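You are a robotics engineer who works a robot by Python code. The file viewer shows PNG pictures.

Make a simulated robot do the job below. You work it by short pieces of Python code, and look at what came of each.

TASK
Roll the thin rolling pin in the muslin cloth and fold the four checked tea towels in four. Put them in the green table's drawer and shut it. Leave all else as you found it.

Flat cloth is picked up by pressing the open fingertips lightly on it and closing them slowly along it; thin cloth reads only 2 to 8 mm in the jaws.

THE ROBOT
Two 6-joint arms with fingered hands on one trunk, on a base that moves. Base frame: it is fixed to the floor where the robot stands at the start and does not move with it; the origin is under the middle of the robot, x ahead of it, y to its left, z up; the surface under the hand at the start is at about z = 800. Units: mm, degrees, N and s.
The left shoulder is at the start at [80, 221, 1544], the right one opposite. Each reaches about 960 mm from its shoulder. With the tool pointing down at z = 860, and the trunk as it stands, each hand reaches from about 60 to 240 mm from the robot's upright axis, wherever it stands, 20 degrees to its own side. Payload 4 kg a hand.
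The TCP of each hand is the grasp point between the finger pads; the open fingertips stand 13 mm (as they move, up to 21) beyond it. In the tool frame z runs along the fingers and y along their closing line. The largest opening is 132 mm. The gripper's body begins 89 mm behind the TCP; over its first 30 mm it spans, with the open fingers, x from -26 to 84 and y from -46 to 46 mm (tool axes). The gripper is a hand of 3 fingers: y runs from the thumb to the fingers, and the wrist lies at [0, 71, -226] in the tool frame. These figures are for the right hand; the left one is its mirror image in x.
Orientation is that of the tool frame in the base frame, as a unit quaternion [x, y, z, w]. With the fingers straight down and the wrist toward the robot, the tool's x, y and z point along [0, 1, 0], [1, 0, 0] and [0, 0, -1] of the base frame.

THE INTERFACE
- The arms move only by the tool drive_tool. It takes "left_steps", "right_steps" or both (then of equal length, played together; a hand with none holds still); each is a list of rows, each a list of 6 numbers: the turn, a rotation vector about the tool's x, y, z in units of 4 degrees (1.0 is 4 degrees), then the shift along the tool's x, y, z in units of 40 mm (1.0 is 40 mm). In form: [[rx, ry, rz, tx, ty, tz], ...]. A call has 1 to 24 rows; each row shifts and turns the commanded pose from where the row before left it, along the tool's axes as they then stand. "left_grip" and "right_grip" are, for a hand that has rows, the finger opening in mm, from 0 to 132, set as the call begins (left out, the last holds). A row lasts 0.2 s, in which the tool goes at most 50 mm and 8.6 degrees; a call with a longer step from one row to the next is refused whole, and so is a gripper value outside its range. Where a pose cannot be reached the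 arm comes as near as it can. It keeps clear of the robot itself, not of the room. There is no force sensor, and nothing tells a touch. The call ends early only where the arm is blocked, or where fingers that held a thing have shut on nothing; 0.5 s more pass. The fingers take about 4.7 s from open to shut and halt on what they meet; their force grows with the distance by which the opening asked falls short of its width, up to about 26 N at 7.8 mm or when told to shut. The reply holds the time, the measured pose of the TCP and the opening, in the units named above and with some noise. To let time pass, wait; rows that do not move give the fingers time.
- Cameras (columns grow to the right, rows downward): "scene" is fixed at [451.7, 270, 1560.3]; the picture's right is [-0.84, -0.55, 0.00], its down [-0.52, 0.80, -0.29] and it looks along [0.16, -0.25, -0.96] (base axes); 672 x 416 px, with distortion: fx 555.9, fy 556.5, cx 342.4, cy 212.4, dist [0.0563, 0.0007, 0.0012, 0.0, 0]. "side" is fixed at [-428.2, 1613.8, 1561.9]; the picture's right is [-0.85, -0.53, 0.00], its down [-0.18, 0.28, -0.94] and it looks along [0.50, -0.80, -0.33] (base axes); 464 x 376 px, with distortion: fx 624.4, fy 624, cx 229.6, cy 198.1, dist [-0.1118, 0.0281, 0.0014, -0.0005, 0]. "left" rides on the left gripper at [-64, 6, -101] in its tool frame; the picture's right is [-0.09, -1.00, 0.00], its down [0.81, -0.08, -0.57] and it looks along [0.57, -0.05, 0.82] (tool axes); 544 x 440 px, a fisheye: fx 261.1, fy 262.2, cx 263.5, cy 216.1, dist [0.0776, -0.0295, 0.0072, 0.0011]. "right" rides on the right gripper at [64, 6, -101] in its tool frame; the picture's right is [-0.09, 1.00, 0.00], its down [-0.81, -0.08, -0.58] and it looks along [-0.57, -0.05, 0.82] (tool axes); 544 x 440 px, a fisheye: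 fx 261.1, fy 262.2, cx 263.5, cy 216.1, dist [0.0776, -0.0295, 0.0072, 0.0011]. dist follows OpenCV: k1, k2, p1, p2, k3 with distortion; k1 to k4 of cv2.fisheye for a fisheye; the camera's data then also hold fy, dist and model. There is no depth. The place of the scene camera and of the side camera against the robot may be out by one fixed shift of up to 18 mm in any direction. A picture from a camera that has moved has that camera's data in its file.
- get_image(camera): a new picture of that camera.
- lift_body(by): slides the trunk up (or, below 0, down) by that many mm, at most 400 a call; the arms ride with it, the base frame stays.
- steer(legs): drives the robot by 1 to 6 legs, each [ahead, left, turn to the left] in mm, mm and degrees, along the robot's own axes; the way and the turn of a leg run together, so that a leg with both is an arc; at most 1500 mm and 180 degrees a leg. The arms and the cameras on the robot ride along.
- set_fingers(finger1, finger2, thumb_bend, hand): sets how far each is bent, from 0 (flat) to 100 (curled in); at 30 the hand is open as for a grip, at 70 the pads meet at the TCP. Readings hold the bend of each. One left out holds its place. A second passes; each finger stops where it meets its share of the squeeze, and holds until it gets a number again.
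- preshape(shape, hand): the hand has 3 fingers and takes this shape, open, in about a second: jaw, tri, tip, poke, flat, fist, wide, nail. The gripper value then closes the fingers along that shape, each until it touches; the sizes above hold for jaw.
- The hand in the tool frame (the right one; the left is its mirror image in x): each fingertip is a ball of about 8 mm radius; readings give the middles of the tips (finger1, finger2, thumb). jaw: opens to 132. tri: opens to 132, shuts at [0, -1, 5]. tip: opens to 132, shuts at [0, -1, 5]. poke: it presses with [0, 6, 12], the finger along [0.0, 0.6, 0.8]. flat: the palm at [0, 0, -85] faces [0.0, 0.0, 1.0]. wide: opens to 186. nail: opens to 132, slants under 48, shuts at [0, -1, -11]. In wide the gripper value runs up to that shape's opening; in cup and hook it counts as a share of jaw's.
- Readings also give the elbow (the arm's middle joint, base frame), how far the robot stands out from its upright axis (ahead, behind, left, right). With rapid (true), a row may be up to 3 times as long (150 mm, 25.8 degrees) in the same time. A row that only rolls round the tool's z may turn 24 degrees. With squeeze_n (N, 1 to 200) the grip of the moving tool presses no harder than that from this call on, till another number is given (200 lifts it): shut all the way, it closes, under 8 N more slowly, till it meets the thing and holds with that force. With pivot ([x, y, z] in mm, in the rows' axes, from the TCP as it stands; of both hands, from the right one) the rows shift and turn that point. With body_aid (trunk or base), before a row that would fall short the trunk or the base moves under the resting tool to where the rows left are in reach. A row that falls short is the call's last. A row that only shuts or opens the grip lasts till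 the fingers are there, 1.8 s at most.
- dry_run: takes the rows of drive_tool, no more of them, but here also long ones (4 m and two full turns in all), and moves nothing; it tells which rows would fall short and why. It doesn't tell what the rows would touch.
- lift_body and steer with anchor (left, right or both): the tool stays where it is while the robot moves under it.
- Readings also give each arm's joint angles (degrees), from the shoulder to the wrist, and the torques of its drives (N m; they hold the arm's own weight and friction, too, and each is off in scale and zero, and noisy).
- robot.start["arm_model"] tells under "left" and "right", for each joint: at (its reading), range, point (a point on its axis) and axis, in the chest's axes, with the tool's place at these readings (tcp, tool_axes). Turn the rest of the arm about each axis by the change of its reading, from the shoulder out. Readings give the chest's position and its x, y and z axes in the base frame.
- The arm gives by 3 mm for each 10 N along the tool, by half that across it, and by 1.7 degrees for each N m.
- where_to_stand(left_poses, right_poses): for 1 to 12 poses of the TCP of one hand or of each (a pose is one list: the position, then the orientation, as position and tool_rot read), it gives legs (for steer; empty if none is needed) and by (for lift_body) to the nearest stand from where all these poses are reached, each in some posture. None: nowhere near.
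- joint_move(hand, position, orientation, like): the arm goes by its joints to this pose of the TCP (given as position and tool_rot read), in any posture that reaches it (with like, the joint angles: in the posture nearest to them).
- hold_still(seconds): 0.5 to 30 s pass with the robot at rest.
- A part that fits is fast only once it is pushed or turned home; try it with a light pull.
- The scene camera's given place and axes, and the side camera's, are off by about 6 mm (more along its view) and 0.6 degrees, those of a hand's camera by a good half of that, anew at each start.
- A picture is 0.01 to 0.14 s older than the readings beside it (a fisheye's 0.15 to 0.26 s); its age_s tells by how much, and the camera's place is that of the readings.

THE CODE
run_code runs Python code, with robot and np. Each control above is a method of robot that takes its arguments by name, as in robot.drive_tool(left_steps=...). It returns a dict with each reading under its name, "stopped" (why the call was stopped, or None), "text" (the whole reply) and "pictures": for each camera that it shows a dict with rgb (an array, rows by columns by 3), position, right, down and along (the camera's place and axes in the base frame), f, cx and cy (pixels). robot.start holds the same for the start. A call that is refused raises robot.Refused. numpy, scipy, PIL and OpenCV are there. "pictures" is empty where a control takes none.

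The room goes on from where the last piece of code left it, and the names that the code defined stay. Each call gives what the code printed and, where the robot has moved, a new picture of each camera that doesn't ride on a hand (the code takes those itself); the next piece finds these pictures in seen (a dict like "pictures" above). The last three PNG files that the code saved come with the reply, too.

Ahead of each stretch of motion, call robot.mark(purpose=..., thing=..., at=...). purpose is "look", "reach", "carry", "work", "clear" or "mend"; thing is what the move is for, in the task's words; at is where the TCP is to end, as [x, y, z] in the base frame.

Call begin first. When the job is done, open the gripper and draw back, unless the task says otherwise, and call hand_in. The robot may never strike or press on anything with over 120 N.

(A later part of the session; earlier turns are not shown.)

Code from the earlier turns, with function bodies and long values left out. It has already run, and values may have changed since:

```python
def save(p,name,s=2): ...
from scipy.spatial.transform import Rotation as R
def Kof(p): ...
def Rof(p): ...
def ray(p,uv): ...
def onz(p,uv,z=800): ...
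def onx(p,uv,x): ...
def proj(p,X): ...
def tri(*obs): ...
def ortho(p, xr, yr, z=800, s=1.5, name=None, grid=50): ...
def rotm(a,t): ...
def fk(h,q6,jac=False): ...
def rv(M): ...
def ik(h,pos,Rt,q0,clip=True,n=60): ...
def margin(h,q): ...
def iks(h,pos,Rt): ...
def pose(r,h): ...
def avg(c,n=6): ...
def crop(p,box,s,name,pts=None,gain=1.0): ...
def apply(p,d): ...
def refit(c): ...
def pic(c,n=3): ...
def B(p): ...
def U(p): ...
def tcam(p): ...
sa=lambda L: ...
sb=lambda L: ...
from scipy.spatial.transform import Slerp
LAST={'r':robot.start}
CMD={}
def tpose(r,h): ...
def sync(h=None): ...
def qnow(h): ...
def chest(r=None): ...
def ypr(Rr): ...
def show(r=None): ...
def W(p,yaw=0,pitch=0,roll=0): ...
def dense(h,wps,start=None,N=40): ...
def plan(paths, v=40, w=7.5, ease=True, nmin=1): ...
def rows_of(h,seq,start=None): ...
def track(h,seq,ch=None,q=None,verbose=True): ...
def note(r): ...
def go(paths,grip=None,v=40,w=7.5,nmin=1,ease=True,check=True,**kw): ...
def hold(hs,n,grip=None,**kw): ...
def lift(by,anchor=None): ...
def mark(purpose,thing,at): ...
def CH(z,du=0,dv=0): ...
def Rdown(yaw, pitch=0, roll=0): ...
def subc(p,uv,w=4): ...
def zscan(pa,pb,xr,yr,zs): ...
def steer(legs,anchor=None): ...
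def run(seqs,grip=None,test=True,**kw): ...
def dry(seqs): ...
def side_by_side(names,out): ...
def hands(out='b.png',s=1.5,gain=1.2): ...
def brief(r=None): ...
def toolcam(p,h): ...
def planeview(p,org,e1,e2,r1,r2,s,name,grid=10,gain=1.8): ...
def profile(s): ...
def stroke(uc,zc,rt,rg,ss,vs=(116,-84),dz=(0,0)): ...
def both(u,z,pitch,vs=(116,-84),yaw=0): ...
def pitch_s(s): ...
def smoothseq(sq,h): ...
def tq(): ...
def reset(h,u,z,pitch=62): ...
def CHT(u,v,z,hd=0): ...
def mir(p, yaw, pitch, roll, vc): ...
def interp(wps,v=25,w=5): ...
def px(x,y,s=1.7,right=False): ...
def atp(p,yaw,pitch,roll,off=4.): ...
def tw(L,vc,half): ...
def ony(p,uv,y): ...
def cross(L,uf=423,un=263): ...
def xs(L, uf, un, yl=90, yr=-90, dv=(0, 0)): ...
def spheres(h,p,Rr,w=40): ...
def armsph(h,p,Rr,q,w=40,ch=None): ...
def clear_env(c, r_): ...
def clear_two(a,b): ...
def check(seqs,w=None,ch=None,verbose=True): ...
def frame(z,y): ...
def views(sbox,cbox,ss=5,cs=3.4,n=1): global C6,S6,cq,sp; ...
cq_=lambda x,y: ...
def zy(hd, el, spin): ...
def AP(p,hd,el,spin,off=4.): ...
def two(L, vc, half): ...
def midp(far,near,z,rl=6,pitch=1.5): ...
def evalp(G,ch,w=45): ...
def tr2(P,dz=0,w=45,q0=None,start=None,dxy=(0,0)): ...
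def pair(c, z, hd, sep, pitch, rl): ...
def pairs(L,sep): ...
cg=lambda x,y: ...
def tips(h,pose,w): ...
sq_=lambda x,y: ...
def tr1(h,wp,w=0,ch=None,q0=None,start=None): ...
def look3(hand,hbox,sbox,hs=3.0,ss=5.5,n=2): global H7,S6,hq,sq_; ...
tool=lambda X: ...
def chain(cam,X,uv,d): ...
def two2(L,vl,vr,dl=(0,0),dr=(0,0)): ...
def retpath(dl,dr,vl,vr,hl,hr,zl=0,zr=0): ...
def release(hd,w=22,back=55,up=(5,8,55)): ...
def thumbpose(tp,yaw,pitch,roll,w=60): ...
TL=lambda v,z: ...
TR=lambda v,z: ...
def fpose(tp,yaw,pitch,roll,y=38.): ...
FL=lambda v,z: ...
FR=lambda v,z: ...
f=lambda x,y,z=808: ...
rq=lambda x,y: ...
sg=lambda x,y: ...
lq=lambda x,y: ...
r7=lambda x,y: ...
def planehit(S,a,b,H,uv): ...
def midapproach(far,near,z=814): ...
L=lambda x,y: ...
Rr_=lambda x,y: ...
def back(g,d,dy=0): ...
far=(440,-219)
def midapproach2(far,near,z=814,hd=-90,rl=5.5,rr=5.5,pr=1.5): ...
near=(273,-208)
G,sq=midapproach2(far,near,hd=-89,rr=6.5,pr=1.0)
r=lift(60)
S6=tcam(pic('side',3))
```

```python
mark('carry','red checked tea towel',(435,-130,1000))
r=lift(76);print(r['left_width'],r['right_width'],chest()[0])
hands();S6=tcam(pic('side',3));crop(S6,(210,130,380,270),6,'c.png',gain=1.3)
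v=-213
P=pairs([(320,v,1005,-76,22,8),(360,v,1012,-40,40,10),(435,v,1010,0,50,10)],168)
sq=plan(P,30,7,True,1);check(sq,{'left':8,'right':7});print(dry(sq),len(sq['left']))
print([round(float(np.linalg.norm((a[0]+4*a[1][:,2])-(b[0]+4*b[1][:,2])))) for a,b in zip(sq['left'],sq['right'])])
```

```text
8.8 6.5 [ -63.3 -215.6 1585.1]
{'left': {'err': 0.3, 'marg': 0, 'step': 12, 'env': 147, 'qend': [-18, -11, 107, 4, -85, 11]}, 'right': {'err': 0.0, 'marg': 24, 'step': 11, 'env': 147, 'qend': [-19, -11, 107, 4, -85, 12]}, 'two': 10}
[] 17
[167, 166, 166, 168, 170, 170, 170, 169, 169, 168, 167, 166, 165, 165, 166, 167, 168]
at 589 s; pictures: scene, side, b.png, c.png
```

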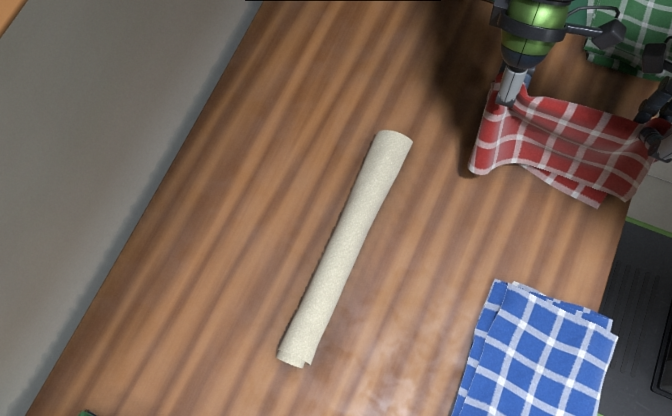

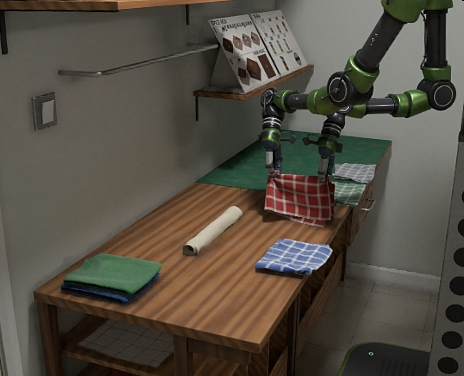

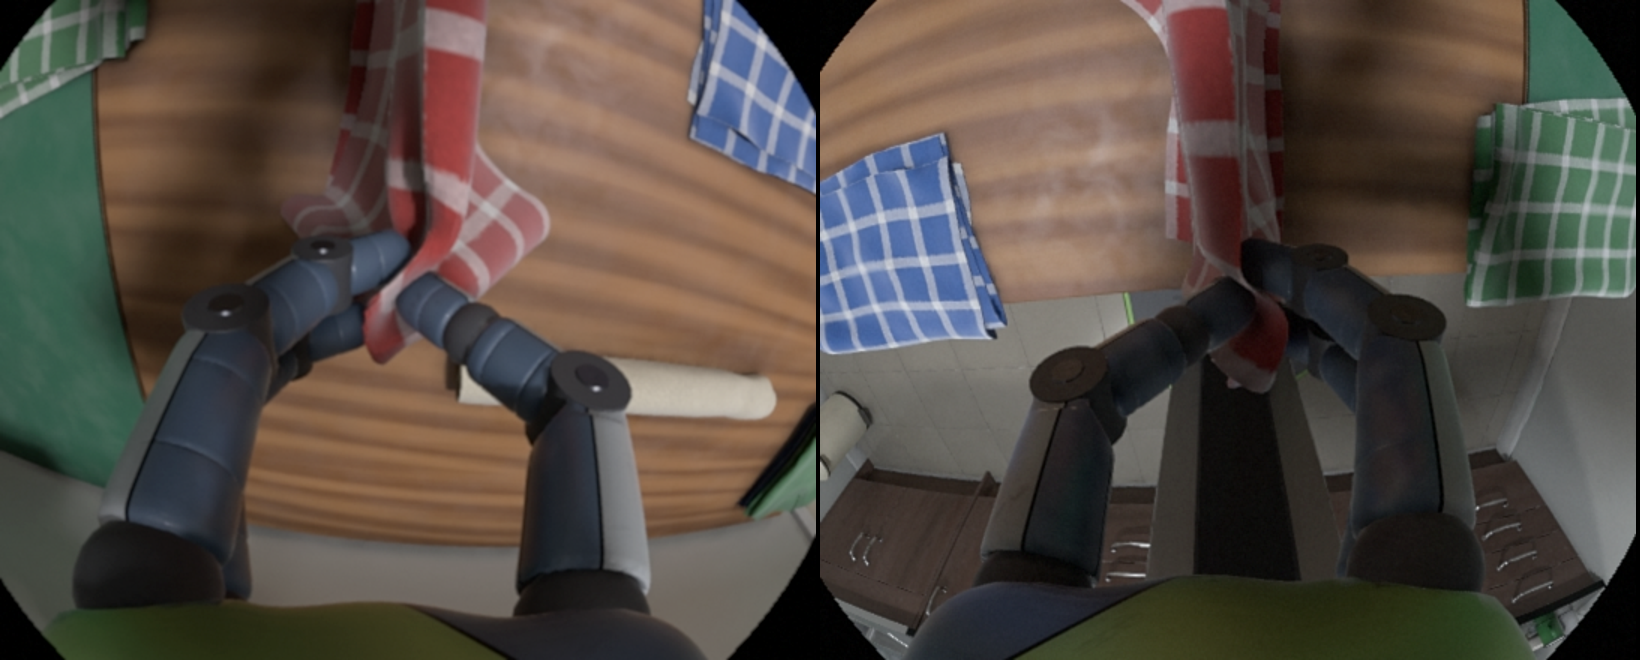

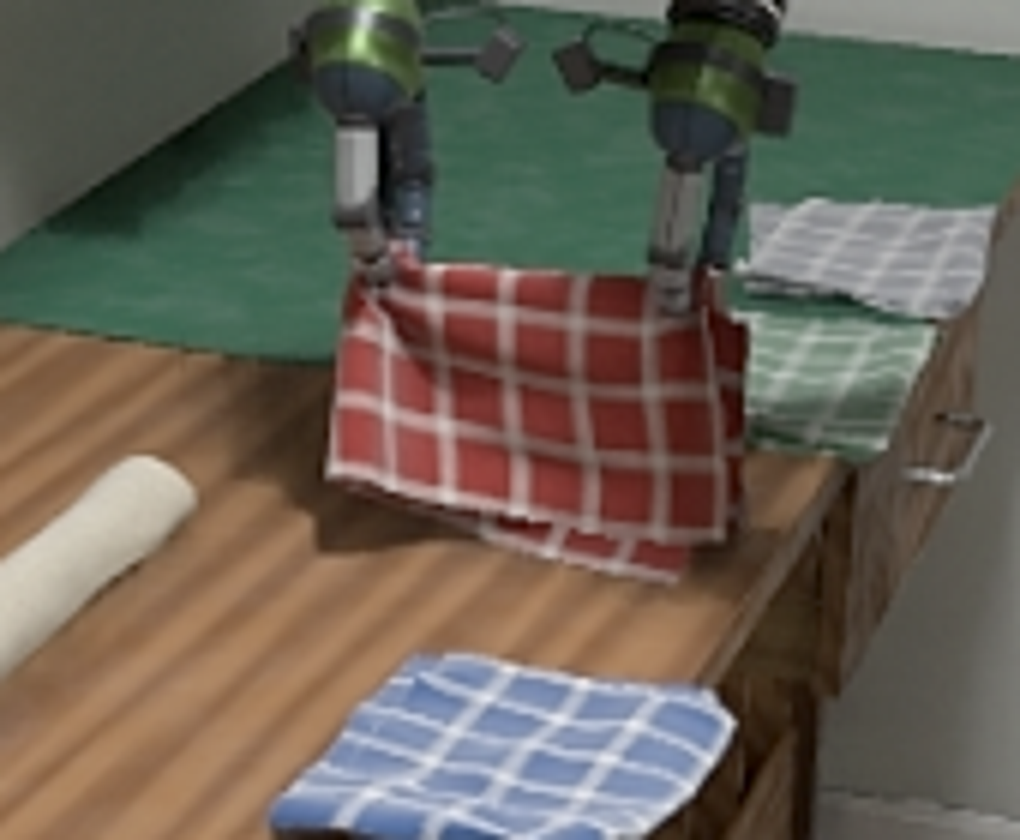

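```python
a=tcam(pic('left',4));b=tcam(pic('right',4));S6=tcam(pic('side',6));C6=tcam(pic('scene',4))
crop(b,(200,60,360,290),5,'a.png',gain=2.0)
crop(S6,(255,160,345,235),12,'c.png',gain=1.5)
crop(C6,(460,60,672,220),6,'b.png',gain=1.4)
```

```text
at 589 s; pictures: a.png, c.png, b.png
```

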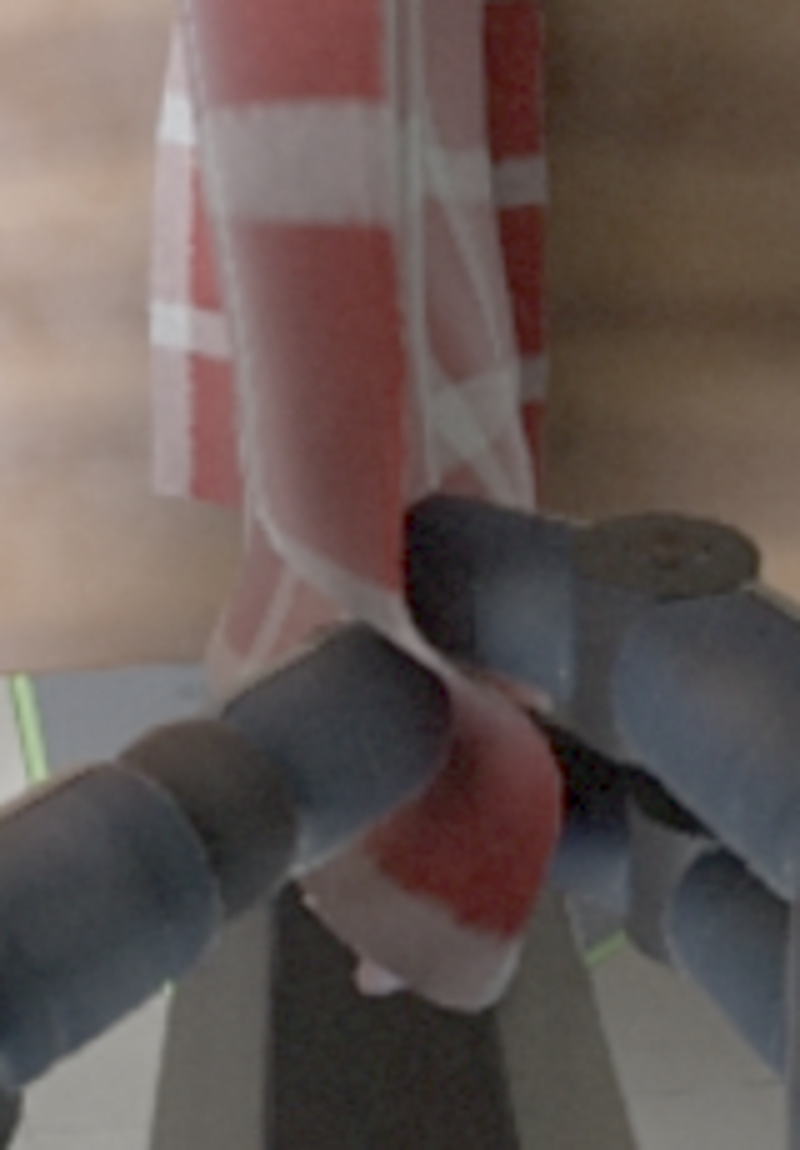

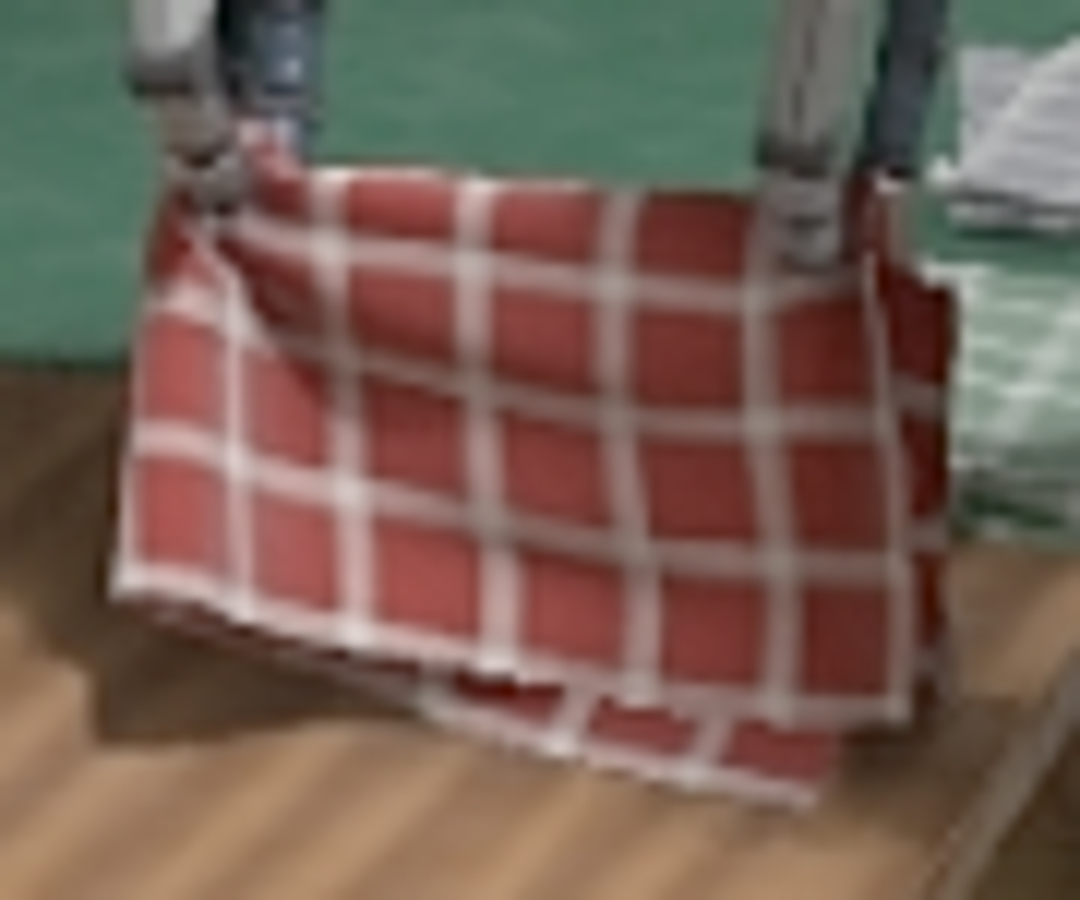

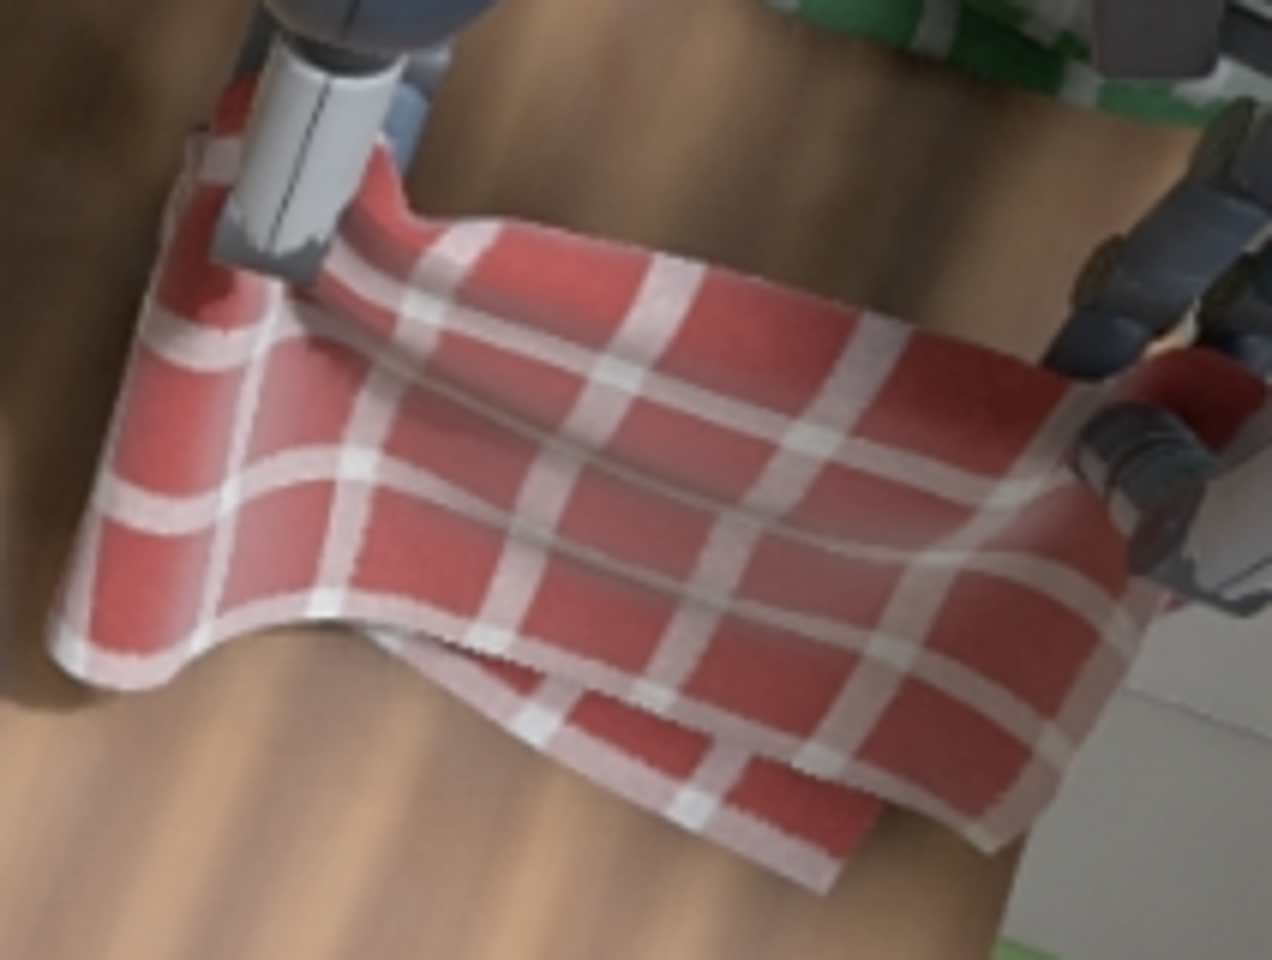

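```python
cs=lambda x,y:(460+x/6-.5,60+y/6-.5);ss=lambda x,y:(255+x/12-.5,160+y/12-.5);hr=lambda x,y:(200+x/5-.5,60+y/5-.5)
for nm,c_,s_ in[('in0',(827,892),(815,805)),('in1',(692,810),(695,778)),('in2',(537,728),(562,748)),('in3',(385,645),(432,705)),
   ('out0',(995,850),(905,720)),('out1',(822,760),(778,715)),('out2',(652,700),(640,695)),('out3',(492,640),(497,660)),('out4',(325,605),(355,635)),('out5',(200,645),(240,610))]:
    print(nm,tri((C6,cs(*c_)),(S6,ss(*s_))))
print('inner corner',tri((C6,cs(827,892)),(S6,ss(815,805)),(b,hr(155,495))))
print('finger side inner edge on table',onz(b,hr(545,180),803),onz(b,hr(545,380),803),onz(b,hr(490,180),803))
print('bit',[ (b['position']+ray(b,hr(375,980))[0]*t).round() for t in(120,135,150,165)])
print('ridge end',tri((b,hr(480,1005)),(S6,ss(890,185))))
print(tpose(LAST['r'],'right')[0],tpose(LAST['r'],'left')[0])
```

```text
in0 (array([ 259.2, -180.6,  800.8]), [0.6, 0.6])
in1 (array([ 293.7, -187.5,  801. ]), [0.0, 0.0])
in2 (array([ 332.8, -192.6,  801.7]), [0.2, 0.2])
in3 (array([ 372. , -196.5,  806.7]), [1.0, 1.0])
out0 (array([ 237.2, -192.3,  825.3]), [1.1, 1.1])
out1 (array([ 275. , -202.8,  816.8]), [0.5, 0.5])
out2 (array([ 314. , -202.1,  816.7]), [0.1, 0.1])
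out3 (array([ 353.6, -198.8,  822.4]), [0.2, 0.2])
out4 (array([ 391.9, -189.7,  827.1]), [0.1, 0.1])
out5 (array([ 416.6, -162.4,  840.3]), [0.0, 0.0])
inner corner (array([ 259.4, -177.1,  803.2]), [2.2, 1.7, 1.9])
finger side inner edge on table [[ 315.6 -255.   803. ]] [[ 277.1 -253.9  803. ]] [[ 316.1 -244.6  803. ]]
bit [array([ 257., -213.,  961.]), array([ 248., -213.,  950.]), array([ 239., -213.,  938.]), array([ 230., -213.,  926.])]
ridge end (array([ 257.1, -221.5,  964.9]), [0.8, 0.8])
[ 277.  -208.5  948.6] [ 441.  -219.2  947.4]
at 589 s; pictures: none, as the robot has not moved
```

```python
def rotg(poses,axis,ang,c,shift=(0,0,0)):
    Q=R.from_rotvec(np.radians(ang)*np.array(axis,float)).as_matrix();c=np.array(c,float)
    return {h:(c+Q@(p_-c)+shift,Q@R_) for h,(p_,R_) in poses.items()}
now={h:CMD[h] for h in('left','right')};c=CMD['right'][0]
for sh in((20,0,15),(60,0,15),(100,0,15)):
    X=[rotg(now,(0,-1,0),a_,c,np.array(sh)*k) for a_,k in((19,.4),(38,.75),(57,1))]
    P={h:[x[h] for x in X] for h in now};sq=plan(P,30,7,True,1);print(sh,X[-1]['left'][0],X[-1]['left'][1][:,2].round(2));check(sq,{'left':8,'right':7});print(dry(sq))
```

```text
(20, 0, 15) [ 384.  -219.  1105.1] [ 0.8 -0.  -0.6]
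{'left': {'err': 0.1, 'marg': 6, 'step': 10, 'env': 147, 'qend': [-56, -5, 108, -62, -106, -31]}, 'right': {'err': 117.4, 'marg': 0, 'step': 30, 'env': 134, 'qend': [-68, -24, 93, -87, -23, 172]}, 'two': 11}
[('right hand would fall short', 'row 9 (row 9: joint 6 at its end (1 is at the shoulder); short by 0.0 mm and 5.0 degrees; another posture of the arm reaches the last pose; with body_aid the robot looks for a place from which the rows are in reach)')]
(60, 0, 15) [ 424.  -219.  1105.1] [ 0.8 -0.  -0.6]
{'left': {'err': 0.0, 'marg': 7, 'step': 9, 'env': 147, 'qend': [-51, -1, 104, -62, -102, -34]}, 'right': {'err': 93.9, 'marg': 0, 'step': 35, 'env': 134, 'qend': [-56, -22, 91, -85, -12, 172]}, 'two': 12}
[('right hand would fall short', 'row 10 (row 10: joint 6 at its end (1 is at the shoulder); short by 1.0 mm and 3.0 degrees; another posture of the arm reaches the last pose; with body_aid the robot looks for a place from which the rows are in reach)')]
(100, 0, 15) [ 464.  -219.  1105.1] [ 0.8 -0.  -0.6]
{'left': {'err': 0.3, 'marg': 8, 'step': 8, 'env': 147, 'qend': [-46, 3, 99, -61, -98, -35]}, 'right': {'err': 0.2, 'marg': 3, 'step': 42, 'env': 134, 'qend': [-45, -19, 89, -61, -3, 169]}, 'two': 12}
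[]
at 589 s; pictures: scene, side
```

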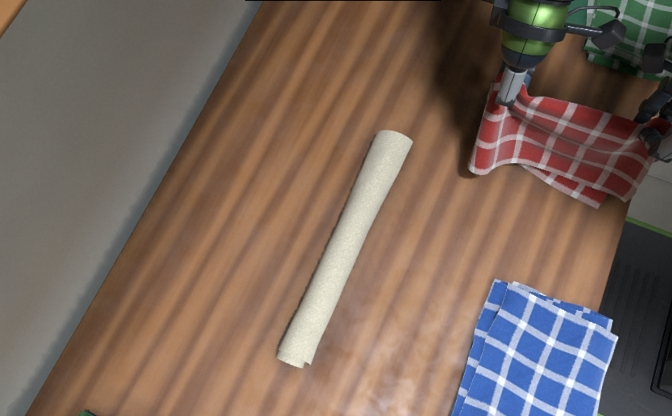

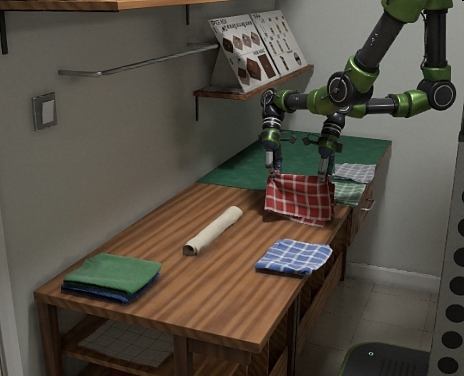

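```python
def tilted(cR,hd,tilt,pitch=1,sep=168,rl=6,rr=6,kl=1.):
    # right pinch at cR; spine rises toward the left hand
    x=pair((0,0),0,hd,sep,pitch,0);ax=np.array([np.cos(np.radians(hd)),np.sin(np.radians(hd)),0])
    d=np.array([np.cos(np.radians(hd+90)),np.sin(np.radians(hd+90)),0])
    Q=lambda t:R.from_rotvec(np.radians(t)*ax).as_matrix()
    pl=np.array(cR,float)+Q(tilt)@d*sep
    Rl=Q(tilt*kl)@Rdown(hd,pitch,-rl);Rr=Q(tilt)@Rdown(hd,pitch,rr)
    return {'left':(pl-4*Rl[:,2],Rl),'right':(np.array(cR,float)-4*Rr[:,2],Rr)}
x=tilted((277,-208,944.6),-93,0);print(x['left'][0],CMD['left'][0],tilted((277,-208,944.6),-93,50)['left'][0])
res=[]
for hd in(-75,-60,-45,-30):
  for u in(330,380,430):
    for vv in(-320,-260,-200):
      for z in(965,1020):
        X=[tilted((277+(u-277)*k,-208+(vv+208)*k,945+(z-945)*k),-91+(hd+91)*k,54*k,1+9*k) for k in(.35,.7,1)]
        sq=plan({h:[x[h] for x in X] for h in('left','right')},40,8,False,1)
        o=check(sq,{'left':8,'right':7},verbose=False)
        res.append((min(o['left']['marg'],o['right']['marg'],o['two'])-5*max(o['left']['err'],o['right']['err'])-.3*max(o['left']['step'],o['right']['step']),hd,u,vv,z,o))
res.sort(key=lambda t:-t[0])
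for t in res[:10]:print(t)
```

```text
[ 445.2 -216.7  948.6] [ 440. -219.  950.] [ 382.1 -213.4 1076.2]
(1.7999999999999998, -75, 430, -200, 1020, {'left': {'err': 0.1, 'marg': 7, 'step': 12, 'env': 166, 'qend': [-36, 10, 102, -57, -101, -44]}, 'right': {'err': 0.2, 'marg': 41, 'step': 14, 'env': 142, 'qend': [-34, -15, 99, 33, -25, 68]}, 'two': 16})
(1.5, -75, 380, -200, 965, {'left': {'err': 0.1, 'marg': 8, 'step': 12, 'env': 161, 'qend': [-40, 2, 102, -56, -101, -35]}, 'right': {'err': 0.1, 'marg': 42, 'step': 20, 'env': 135, 'qend': [-41, -18, 92, 35, -12, 67]}, 'two': 18})
(1.3000000000000007, -75, 430, -260, 965, {'left': {'err': 0.1, 'marg': 9, 'step': 9, 'env': 161, 'qend': [-42, 14, 87, -56, -100, -32]}, 'right': {'err': 0.1, 'marg': 42, 'step': 24, 'env': 135, 'qend': [-23, -17, 91, 63, -27, 33]}, 'two': 19})
(1.2999999999999998, -75, 330, -200, 965, {'left': {'err': 0.2, 'marg': 7, 'step': 14, 'env': 161, 'qend': [-46, -3, 108, -57, -105, -33]}, 'right': {'err': 0.3, 'marg': 41, 'step': 11, 'env': 135, 'qend': [-51, -23, 96, -8, -8, 114]}, 'two': 18})
(1.2000000000000002, -75, 430, -320, 965, {'left': {'err': 0.0, 'marg': 9, 'step': 8, 'env': 161, 'qend': [-47, 21, 77, -56, -103, -26]}, 'right': {'err': 0.3, 'marg': 41, 'step': 21, 'env': 135, 'qend': [-9, -19, 93, 68, -39, 22]}, 'two': 19})
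(1.1000000000000005, -75, 430, -200, 965, {'left': {'err': 0.1, 'marg': 9, 'step': 11, 'env': 161, 'qend': [-36, 8, 95, -56, -96, -36]}, 'right': {'err': 0.2, 'marg': 43, 'step': 23, 'env': 135, 'qend': [-34, -13, 87, 49, -18, 51]}, 'two': 18})
(1.1000000000000005, -60, 430, -200, 965, {'left': {'err': 0.1, 'marg': 7, 'step': 10, 'env': 158, 'qend': [-37, 11, 91, -57, -108, -27]}, 'right': {'err': 0.1, 'marg': 43, 'step': 18, 'env': 135, 'qend': [-23, -12, 87, 67, -40, 23]}, 'two': 18})
(0.7999999999999998, -75, 380, -200, 1020, {'left': {'err': 0.2, 'marg': 6, 'step': 14, 'env': 169, 'qend': [-40, 4, 109, -58, -105, -43]}, 'right': {'err': 0.1, 'marg': 39, 'step': 10, 'env': 143, 'qend': [-41, -21, 104, 21, -20, 82]}, 'two': 17})
(0.10000000000000053, -75, 430, -260, 1020, {'left': {'err': 0.1, 'marg': 7, 'step': 11, 'env': 168, 'qend': [-42, 15, 95, -58, -105, -39]}, 'right': {'err': 0.3, 'marg': 39, 'step': 18, 'env': 143, 'qend': [-23, -19, 102, 49, -32, 48]}, 'two': 18})
(-0.39999999999999947, -75, 430, -320, 1020, {'left': {'err': 0.1, 'marg': 6, 'step': 9, 'env': 168, 'qend': [-47, 22, 85, -58, -107, -34]}, 'right': {'err': 0.2, 'marg': 37, 'step': 18, 'env': 143, 'qend': [-9, -22, 104, 59, -43, 34]}, 'two': 19})
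at 589 s; pictures: none, as the robot has not moved
```

```python
hd,u,vv,z=-73,425,-205,1012
X=[tilted((277+(u-277)*k**1.3,-208+(vv+208)*k,945+(z-945)*k**.6),-93+(hd+93)*k,55*k,1+5*k,167) for k in(.2,.45,.72,1)]
sq=plan({h:[x[h] for x in X] for h in('left','right')},32,7,True,1);check(sq,{'left':8,'right':7});print(dry(sq),len(sq['left']))
mark('mend','red checked tea towel',X[-1]['right'][0])
r=run(sq);print(r['left_width'],r['right_width'])
look3('right',(170,20,390,330),(215,85,325,215),hs=3.2,ss=7.6);hands()
```

```text
{'left': {'err': 0.3, 'marg': 4, 'step': 10, 'env': 151, 'qend': [-39, 11, 98, -60, -106, -39]}, 'right': {'err': 0.1, 'marg': 37, 'step': 15, 'env': 141, 'qend': [-29, -16, 98, 55, -29, 45]}, 'two': 11}
[] 10
8.5 6.1
split 704 settle 0
at 592 s; pictures: scene, side, c.png, b.png
```

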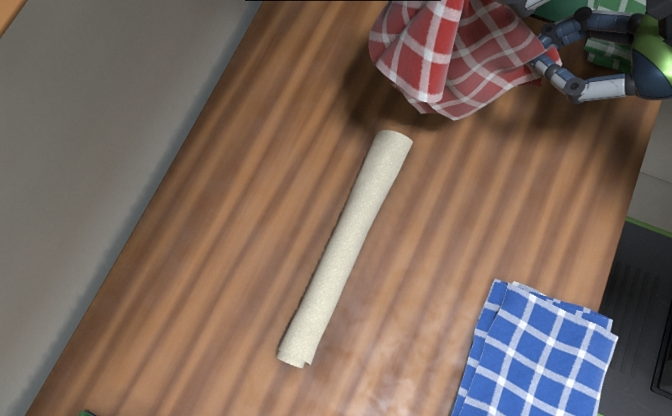

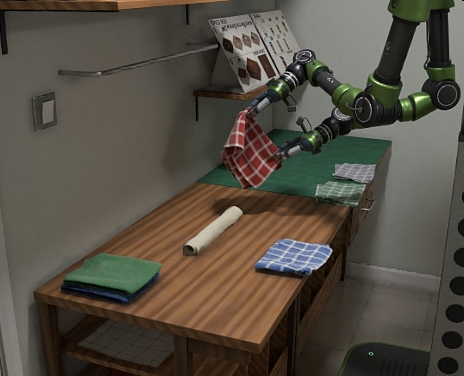

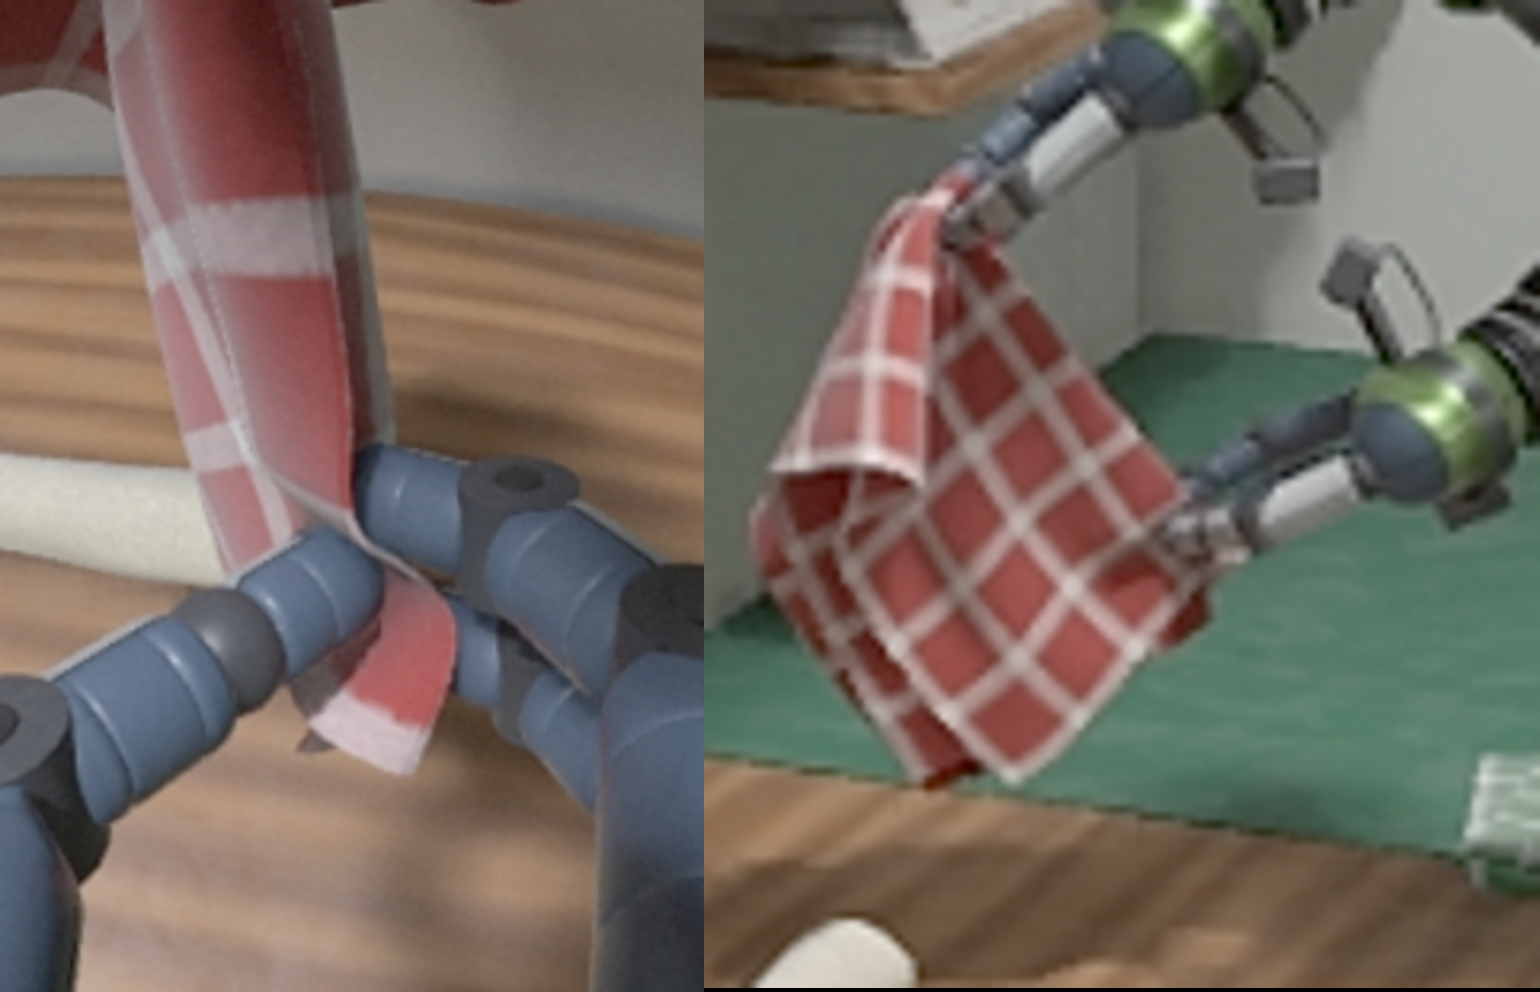

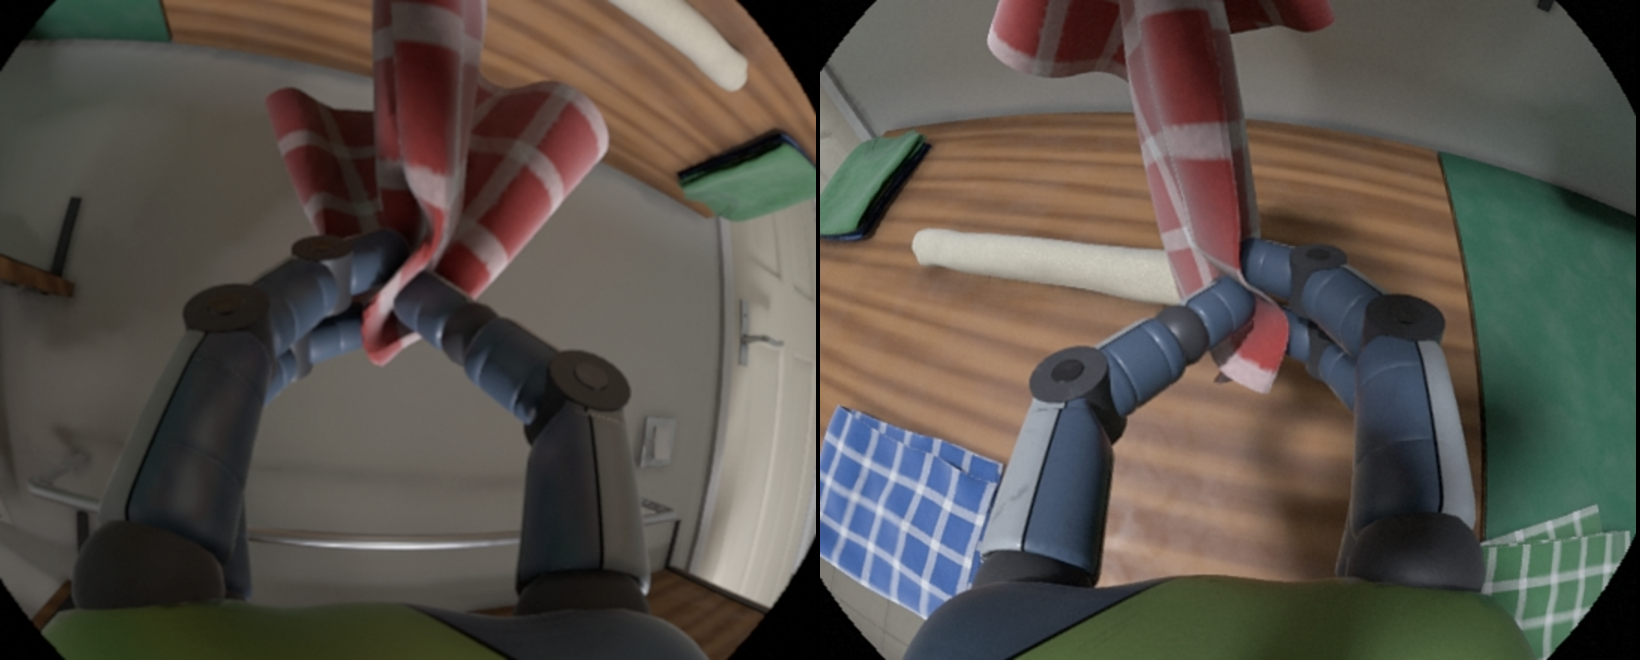

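```python
for hd,u,vv,z,kl in((-73,445,-205,1005,1),(-73,445,-205,1005,.85),(-80,460,-205,1005,.85),(-73,470,-205,1000,.85),(-65,470,-205,1000,.8)):
    X=tilted((u,vv,z),hd,76,4,165,kl=kl)
    sq=plan({h:[X[h]] for h in X},25,6,True,1);print(hd,u,kl,X['left'][0]);check(sq,{'left':8,'right':30})
```

```text
-73 445 1 [ 479.5 -194.2 1166.5]
{'left': {'err': 0.2, 'marg': 9, 'step': 5, 'env': 219, 'qend': [-49, 6, 95, -76, -106, -20]}, 'right': {'err': 0.3, 'marg': 45, 'step': 21, 'env': 170, 'qend': [-26, -12, 79, 119, -31, -32]}, 'two': 14}
-73 445 0.85 [ 479.8 -194.1 1167.2]
{'left': {'err': 0.1, 'marg': 6, 'step': 2, 'env': 212, 'qend': [-46, 8, 99, -69, -109, -31]}, 'right': {'err': 0.3, 'marg': 45, 'step': 21, 'env': 170, 'qend': [-26, -12, 79, 119, -31, -32]}, 'two': 20}
-80 460 0.85 [ 495.9 -198.4 1167.2]
{'left': {'err': 0.3, 'marg': 9, 'step': 2, 'env': 212, 'qend': [-44, 7, 101, -67, -101, -35]}, 'right': {'err': 0.0, 'marg': 28, 'step': 28, 'env': 170, 'qend': [-31, -10, 77, 136, -22, -46]}, 'two': 20}
-73 470 0.85 [ 504.8 -194.1 1162.2]
{'left': {'err': 0.1, 'marg': 8, 'step': 2, 'env': 210, 'qend': [-44, 11, 95, -68, -107, -30]}, 'right': {'err': 0.2, 'marg': 47, 'step': 21, 'env': 165, 'qend': [-24, -9, 74, 117, -33, -31]}, 'two': 20}
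-65 470 0.8 [ 503.1 -189.3 1162.4]
{'left': {'err': 0.2, 'marg': 0, 'step': 2, 'env': 207, 'qend': [-43, 15, 92, -67, -115, -29]}, 'right': {'err': 0.1, 'marg': 50, 'step': 18, 'env': 165, 'qend': [-17, -8, 73, 105, -46, -23]}, 'two': 20}
at 592 s; pictures: none, as the robot has not moved
```

```python
X=tilted((445,-205,1005),-73,76,4,165,kl=.85)
sq=plan({h:[X[h]] for h in X},25,5,True,1)
mark('mend','red checked tea towel',X['right'][0])
run(sq)
r=hold(['right'],1,{'right':28});print(r['left_width'],r['right_width'])
look3('right',(170,20,390,330),(205,85,315,215),hs=3.2,ss=7.6);hands()
```

```text
8.2 28.2
split 704 settle 1
at 598 s; pictures: scene, side, c.png, b.png
```

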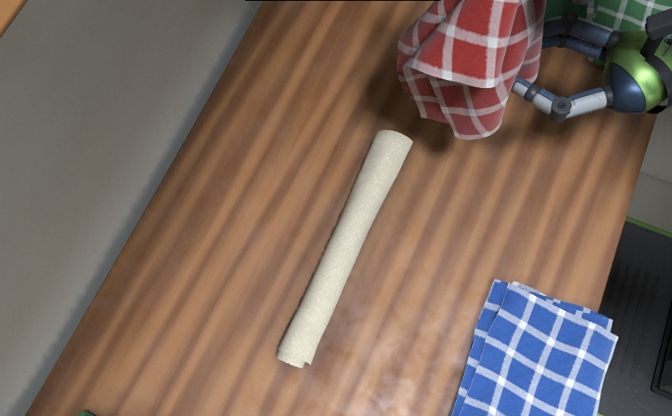

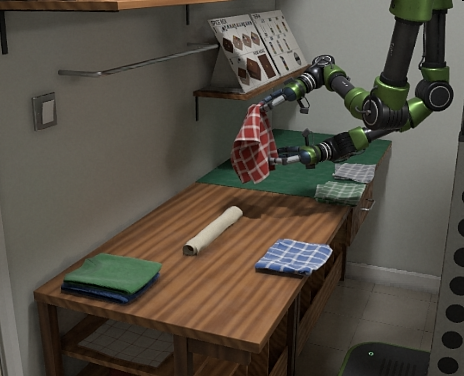

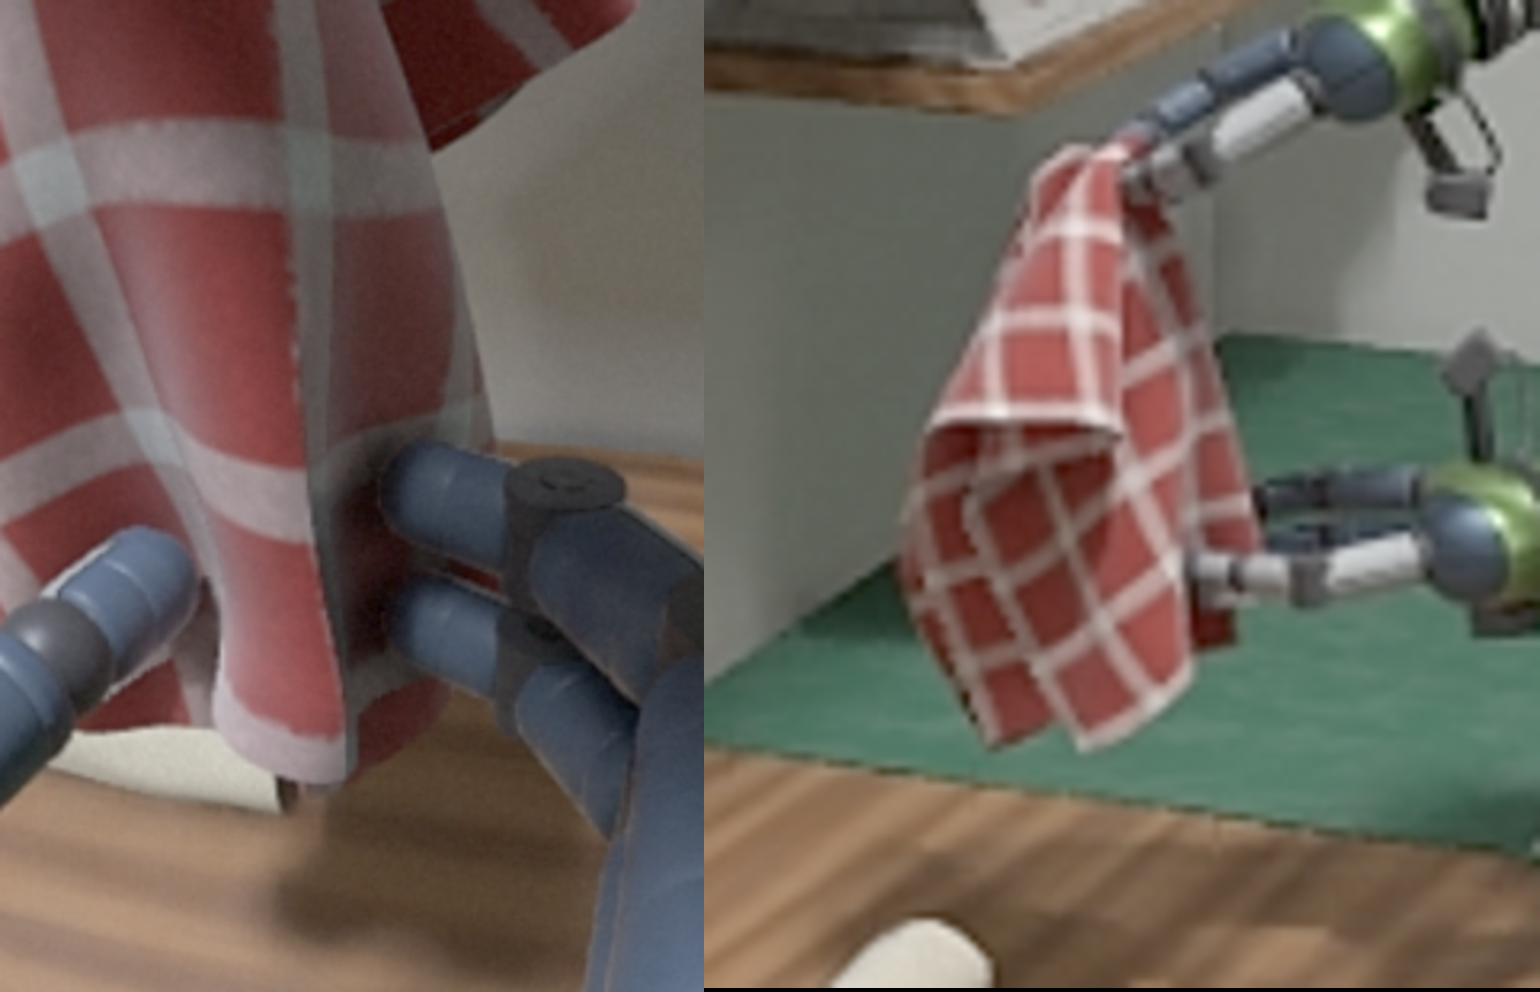

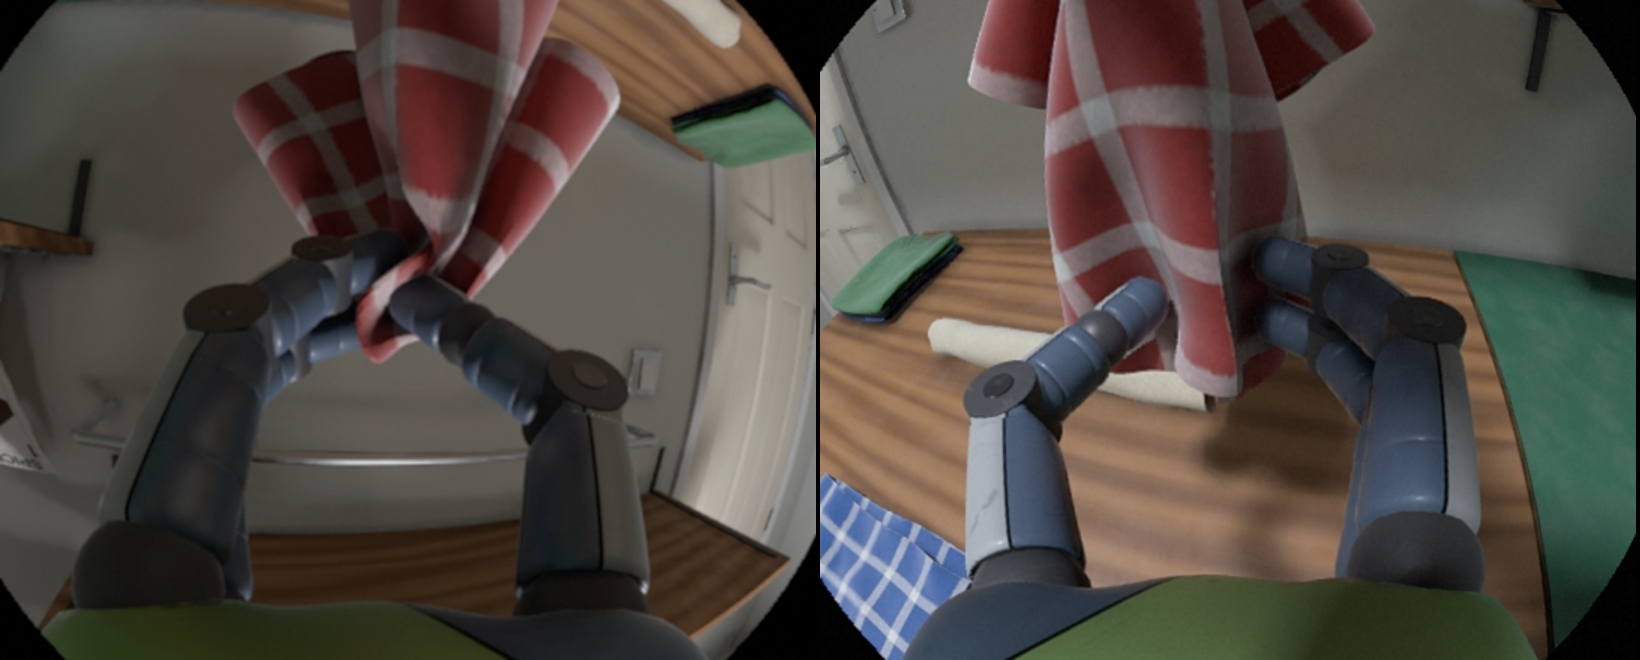

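```python
C6=tcam(pic('scene',5));S6=tcam(pic('side',8));b=tcam(pic('right',4))
crop(C6,(385,0,575,150),7,'a.png',gain=1.7);crop(S6,(222,125,292,190),16,'c.png',gain=1.7);crop(b,(130,130,350,300),6,'b.png',gain=1.7)
```

```text
at 598 s; pictures: a.png, c.png, b.png
```

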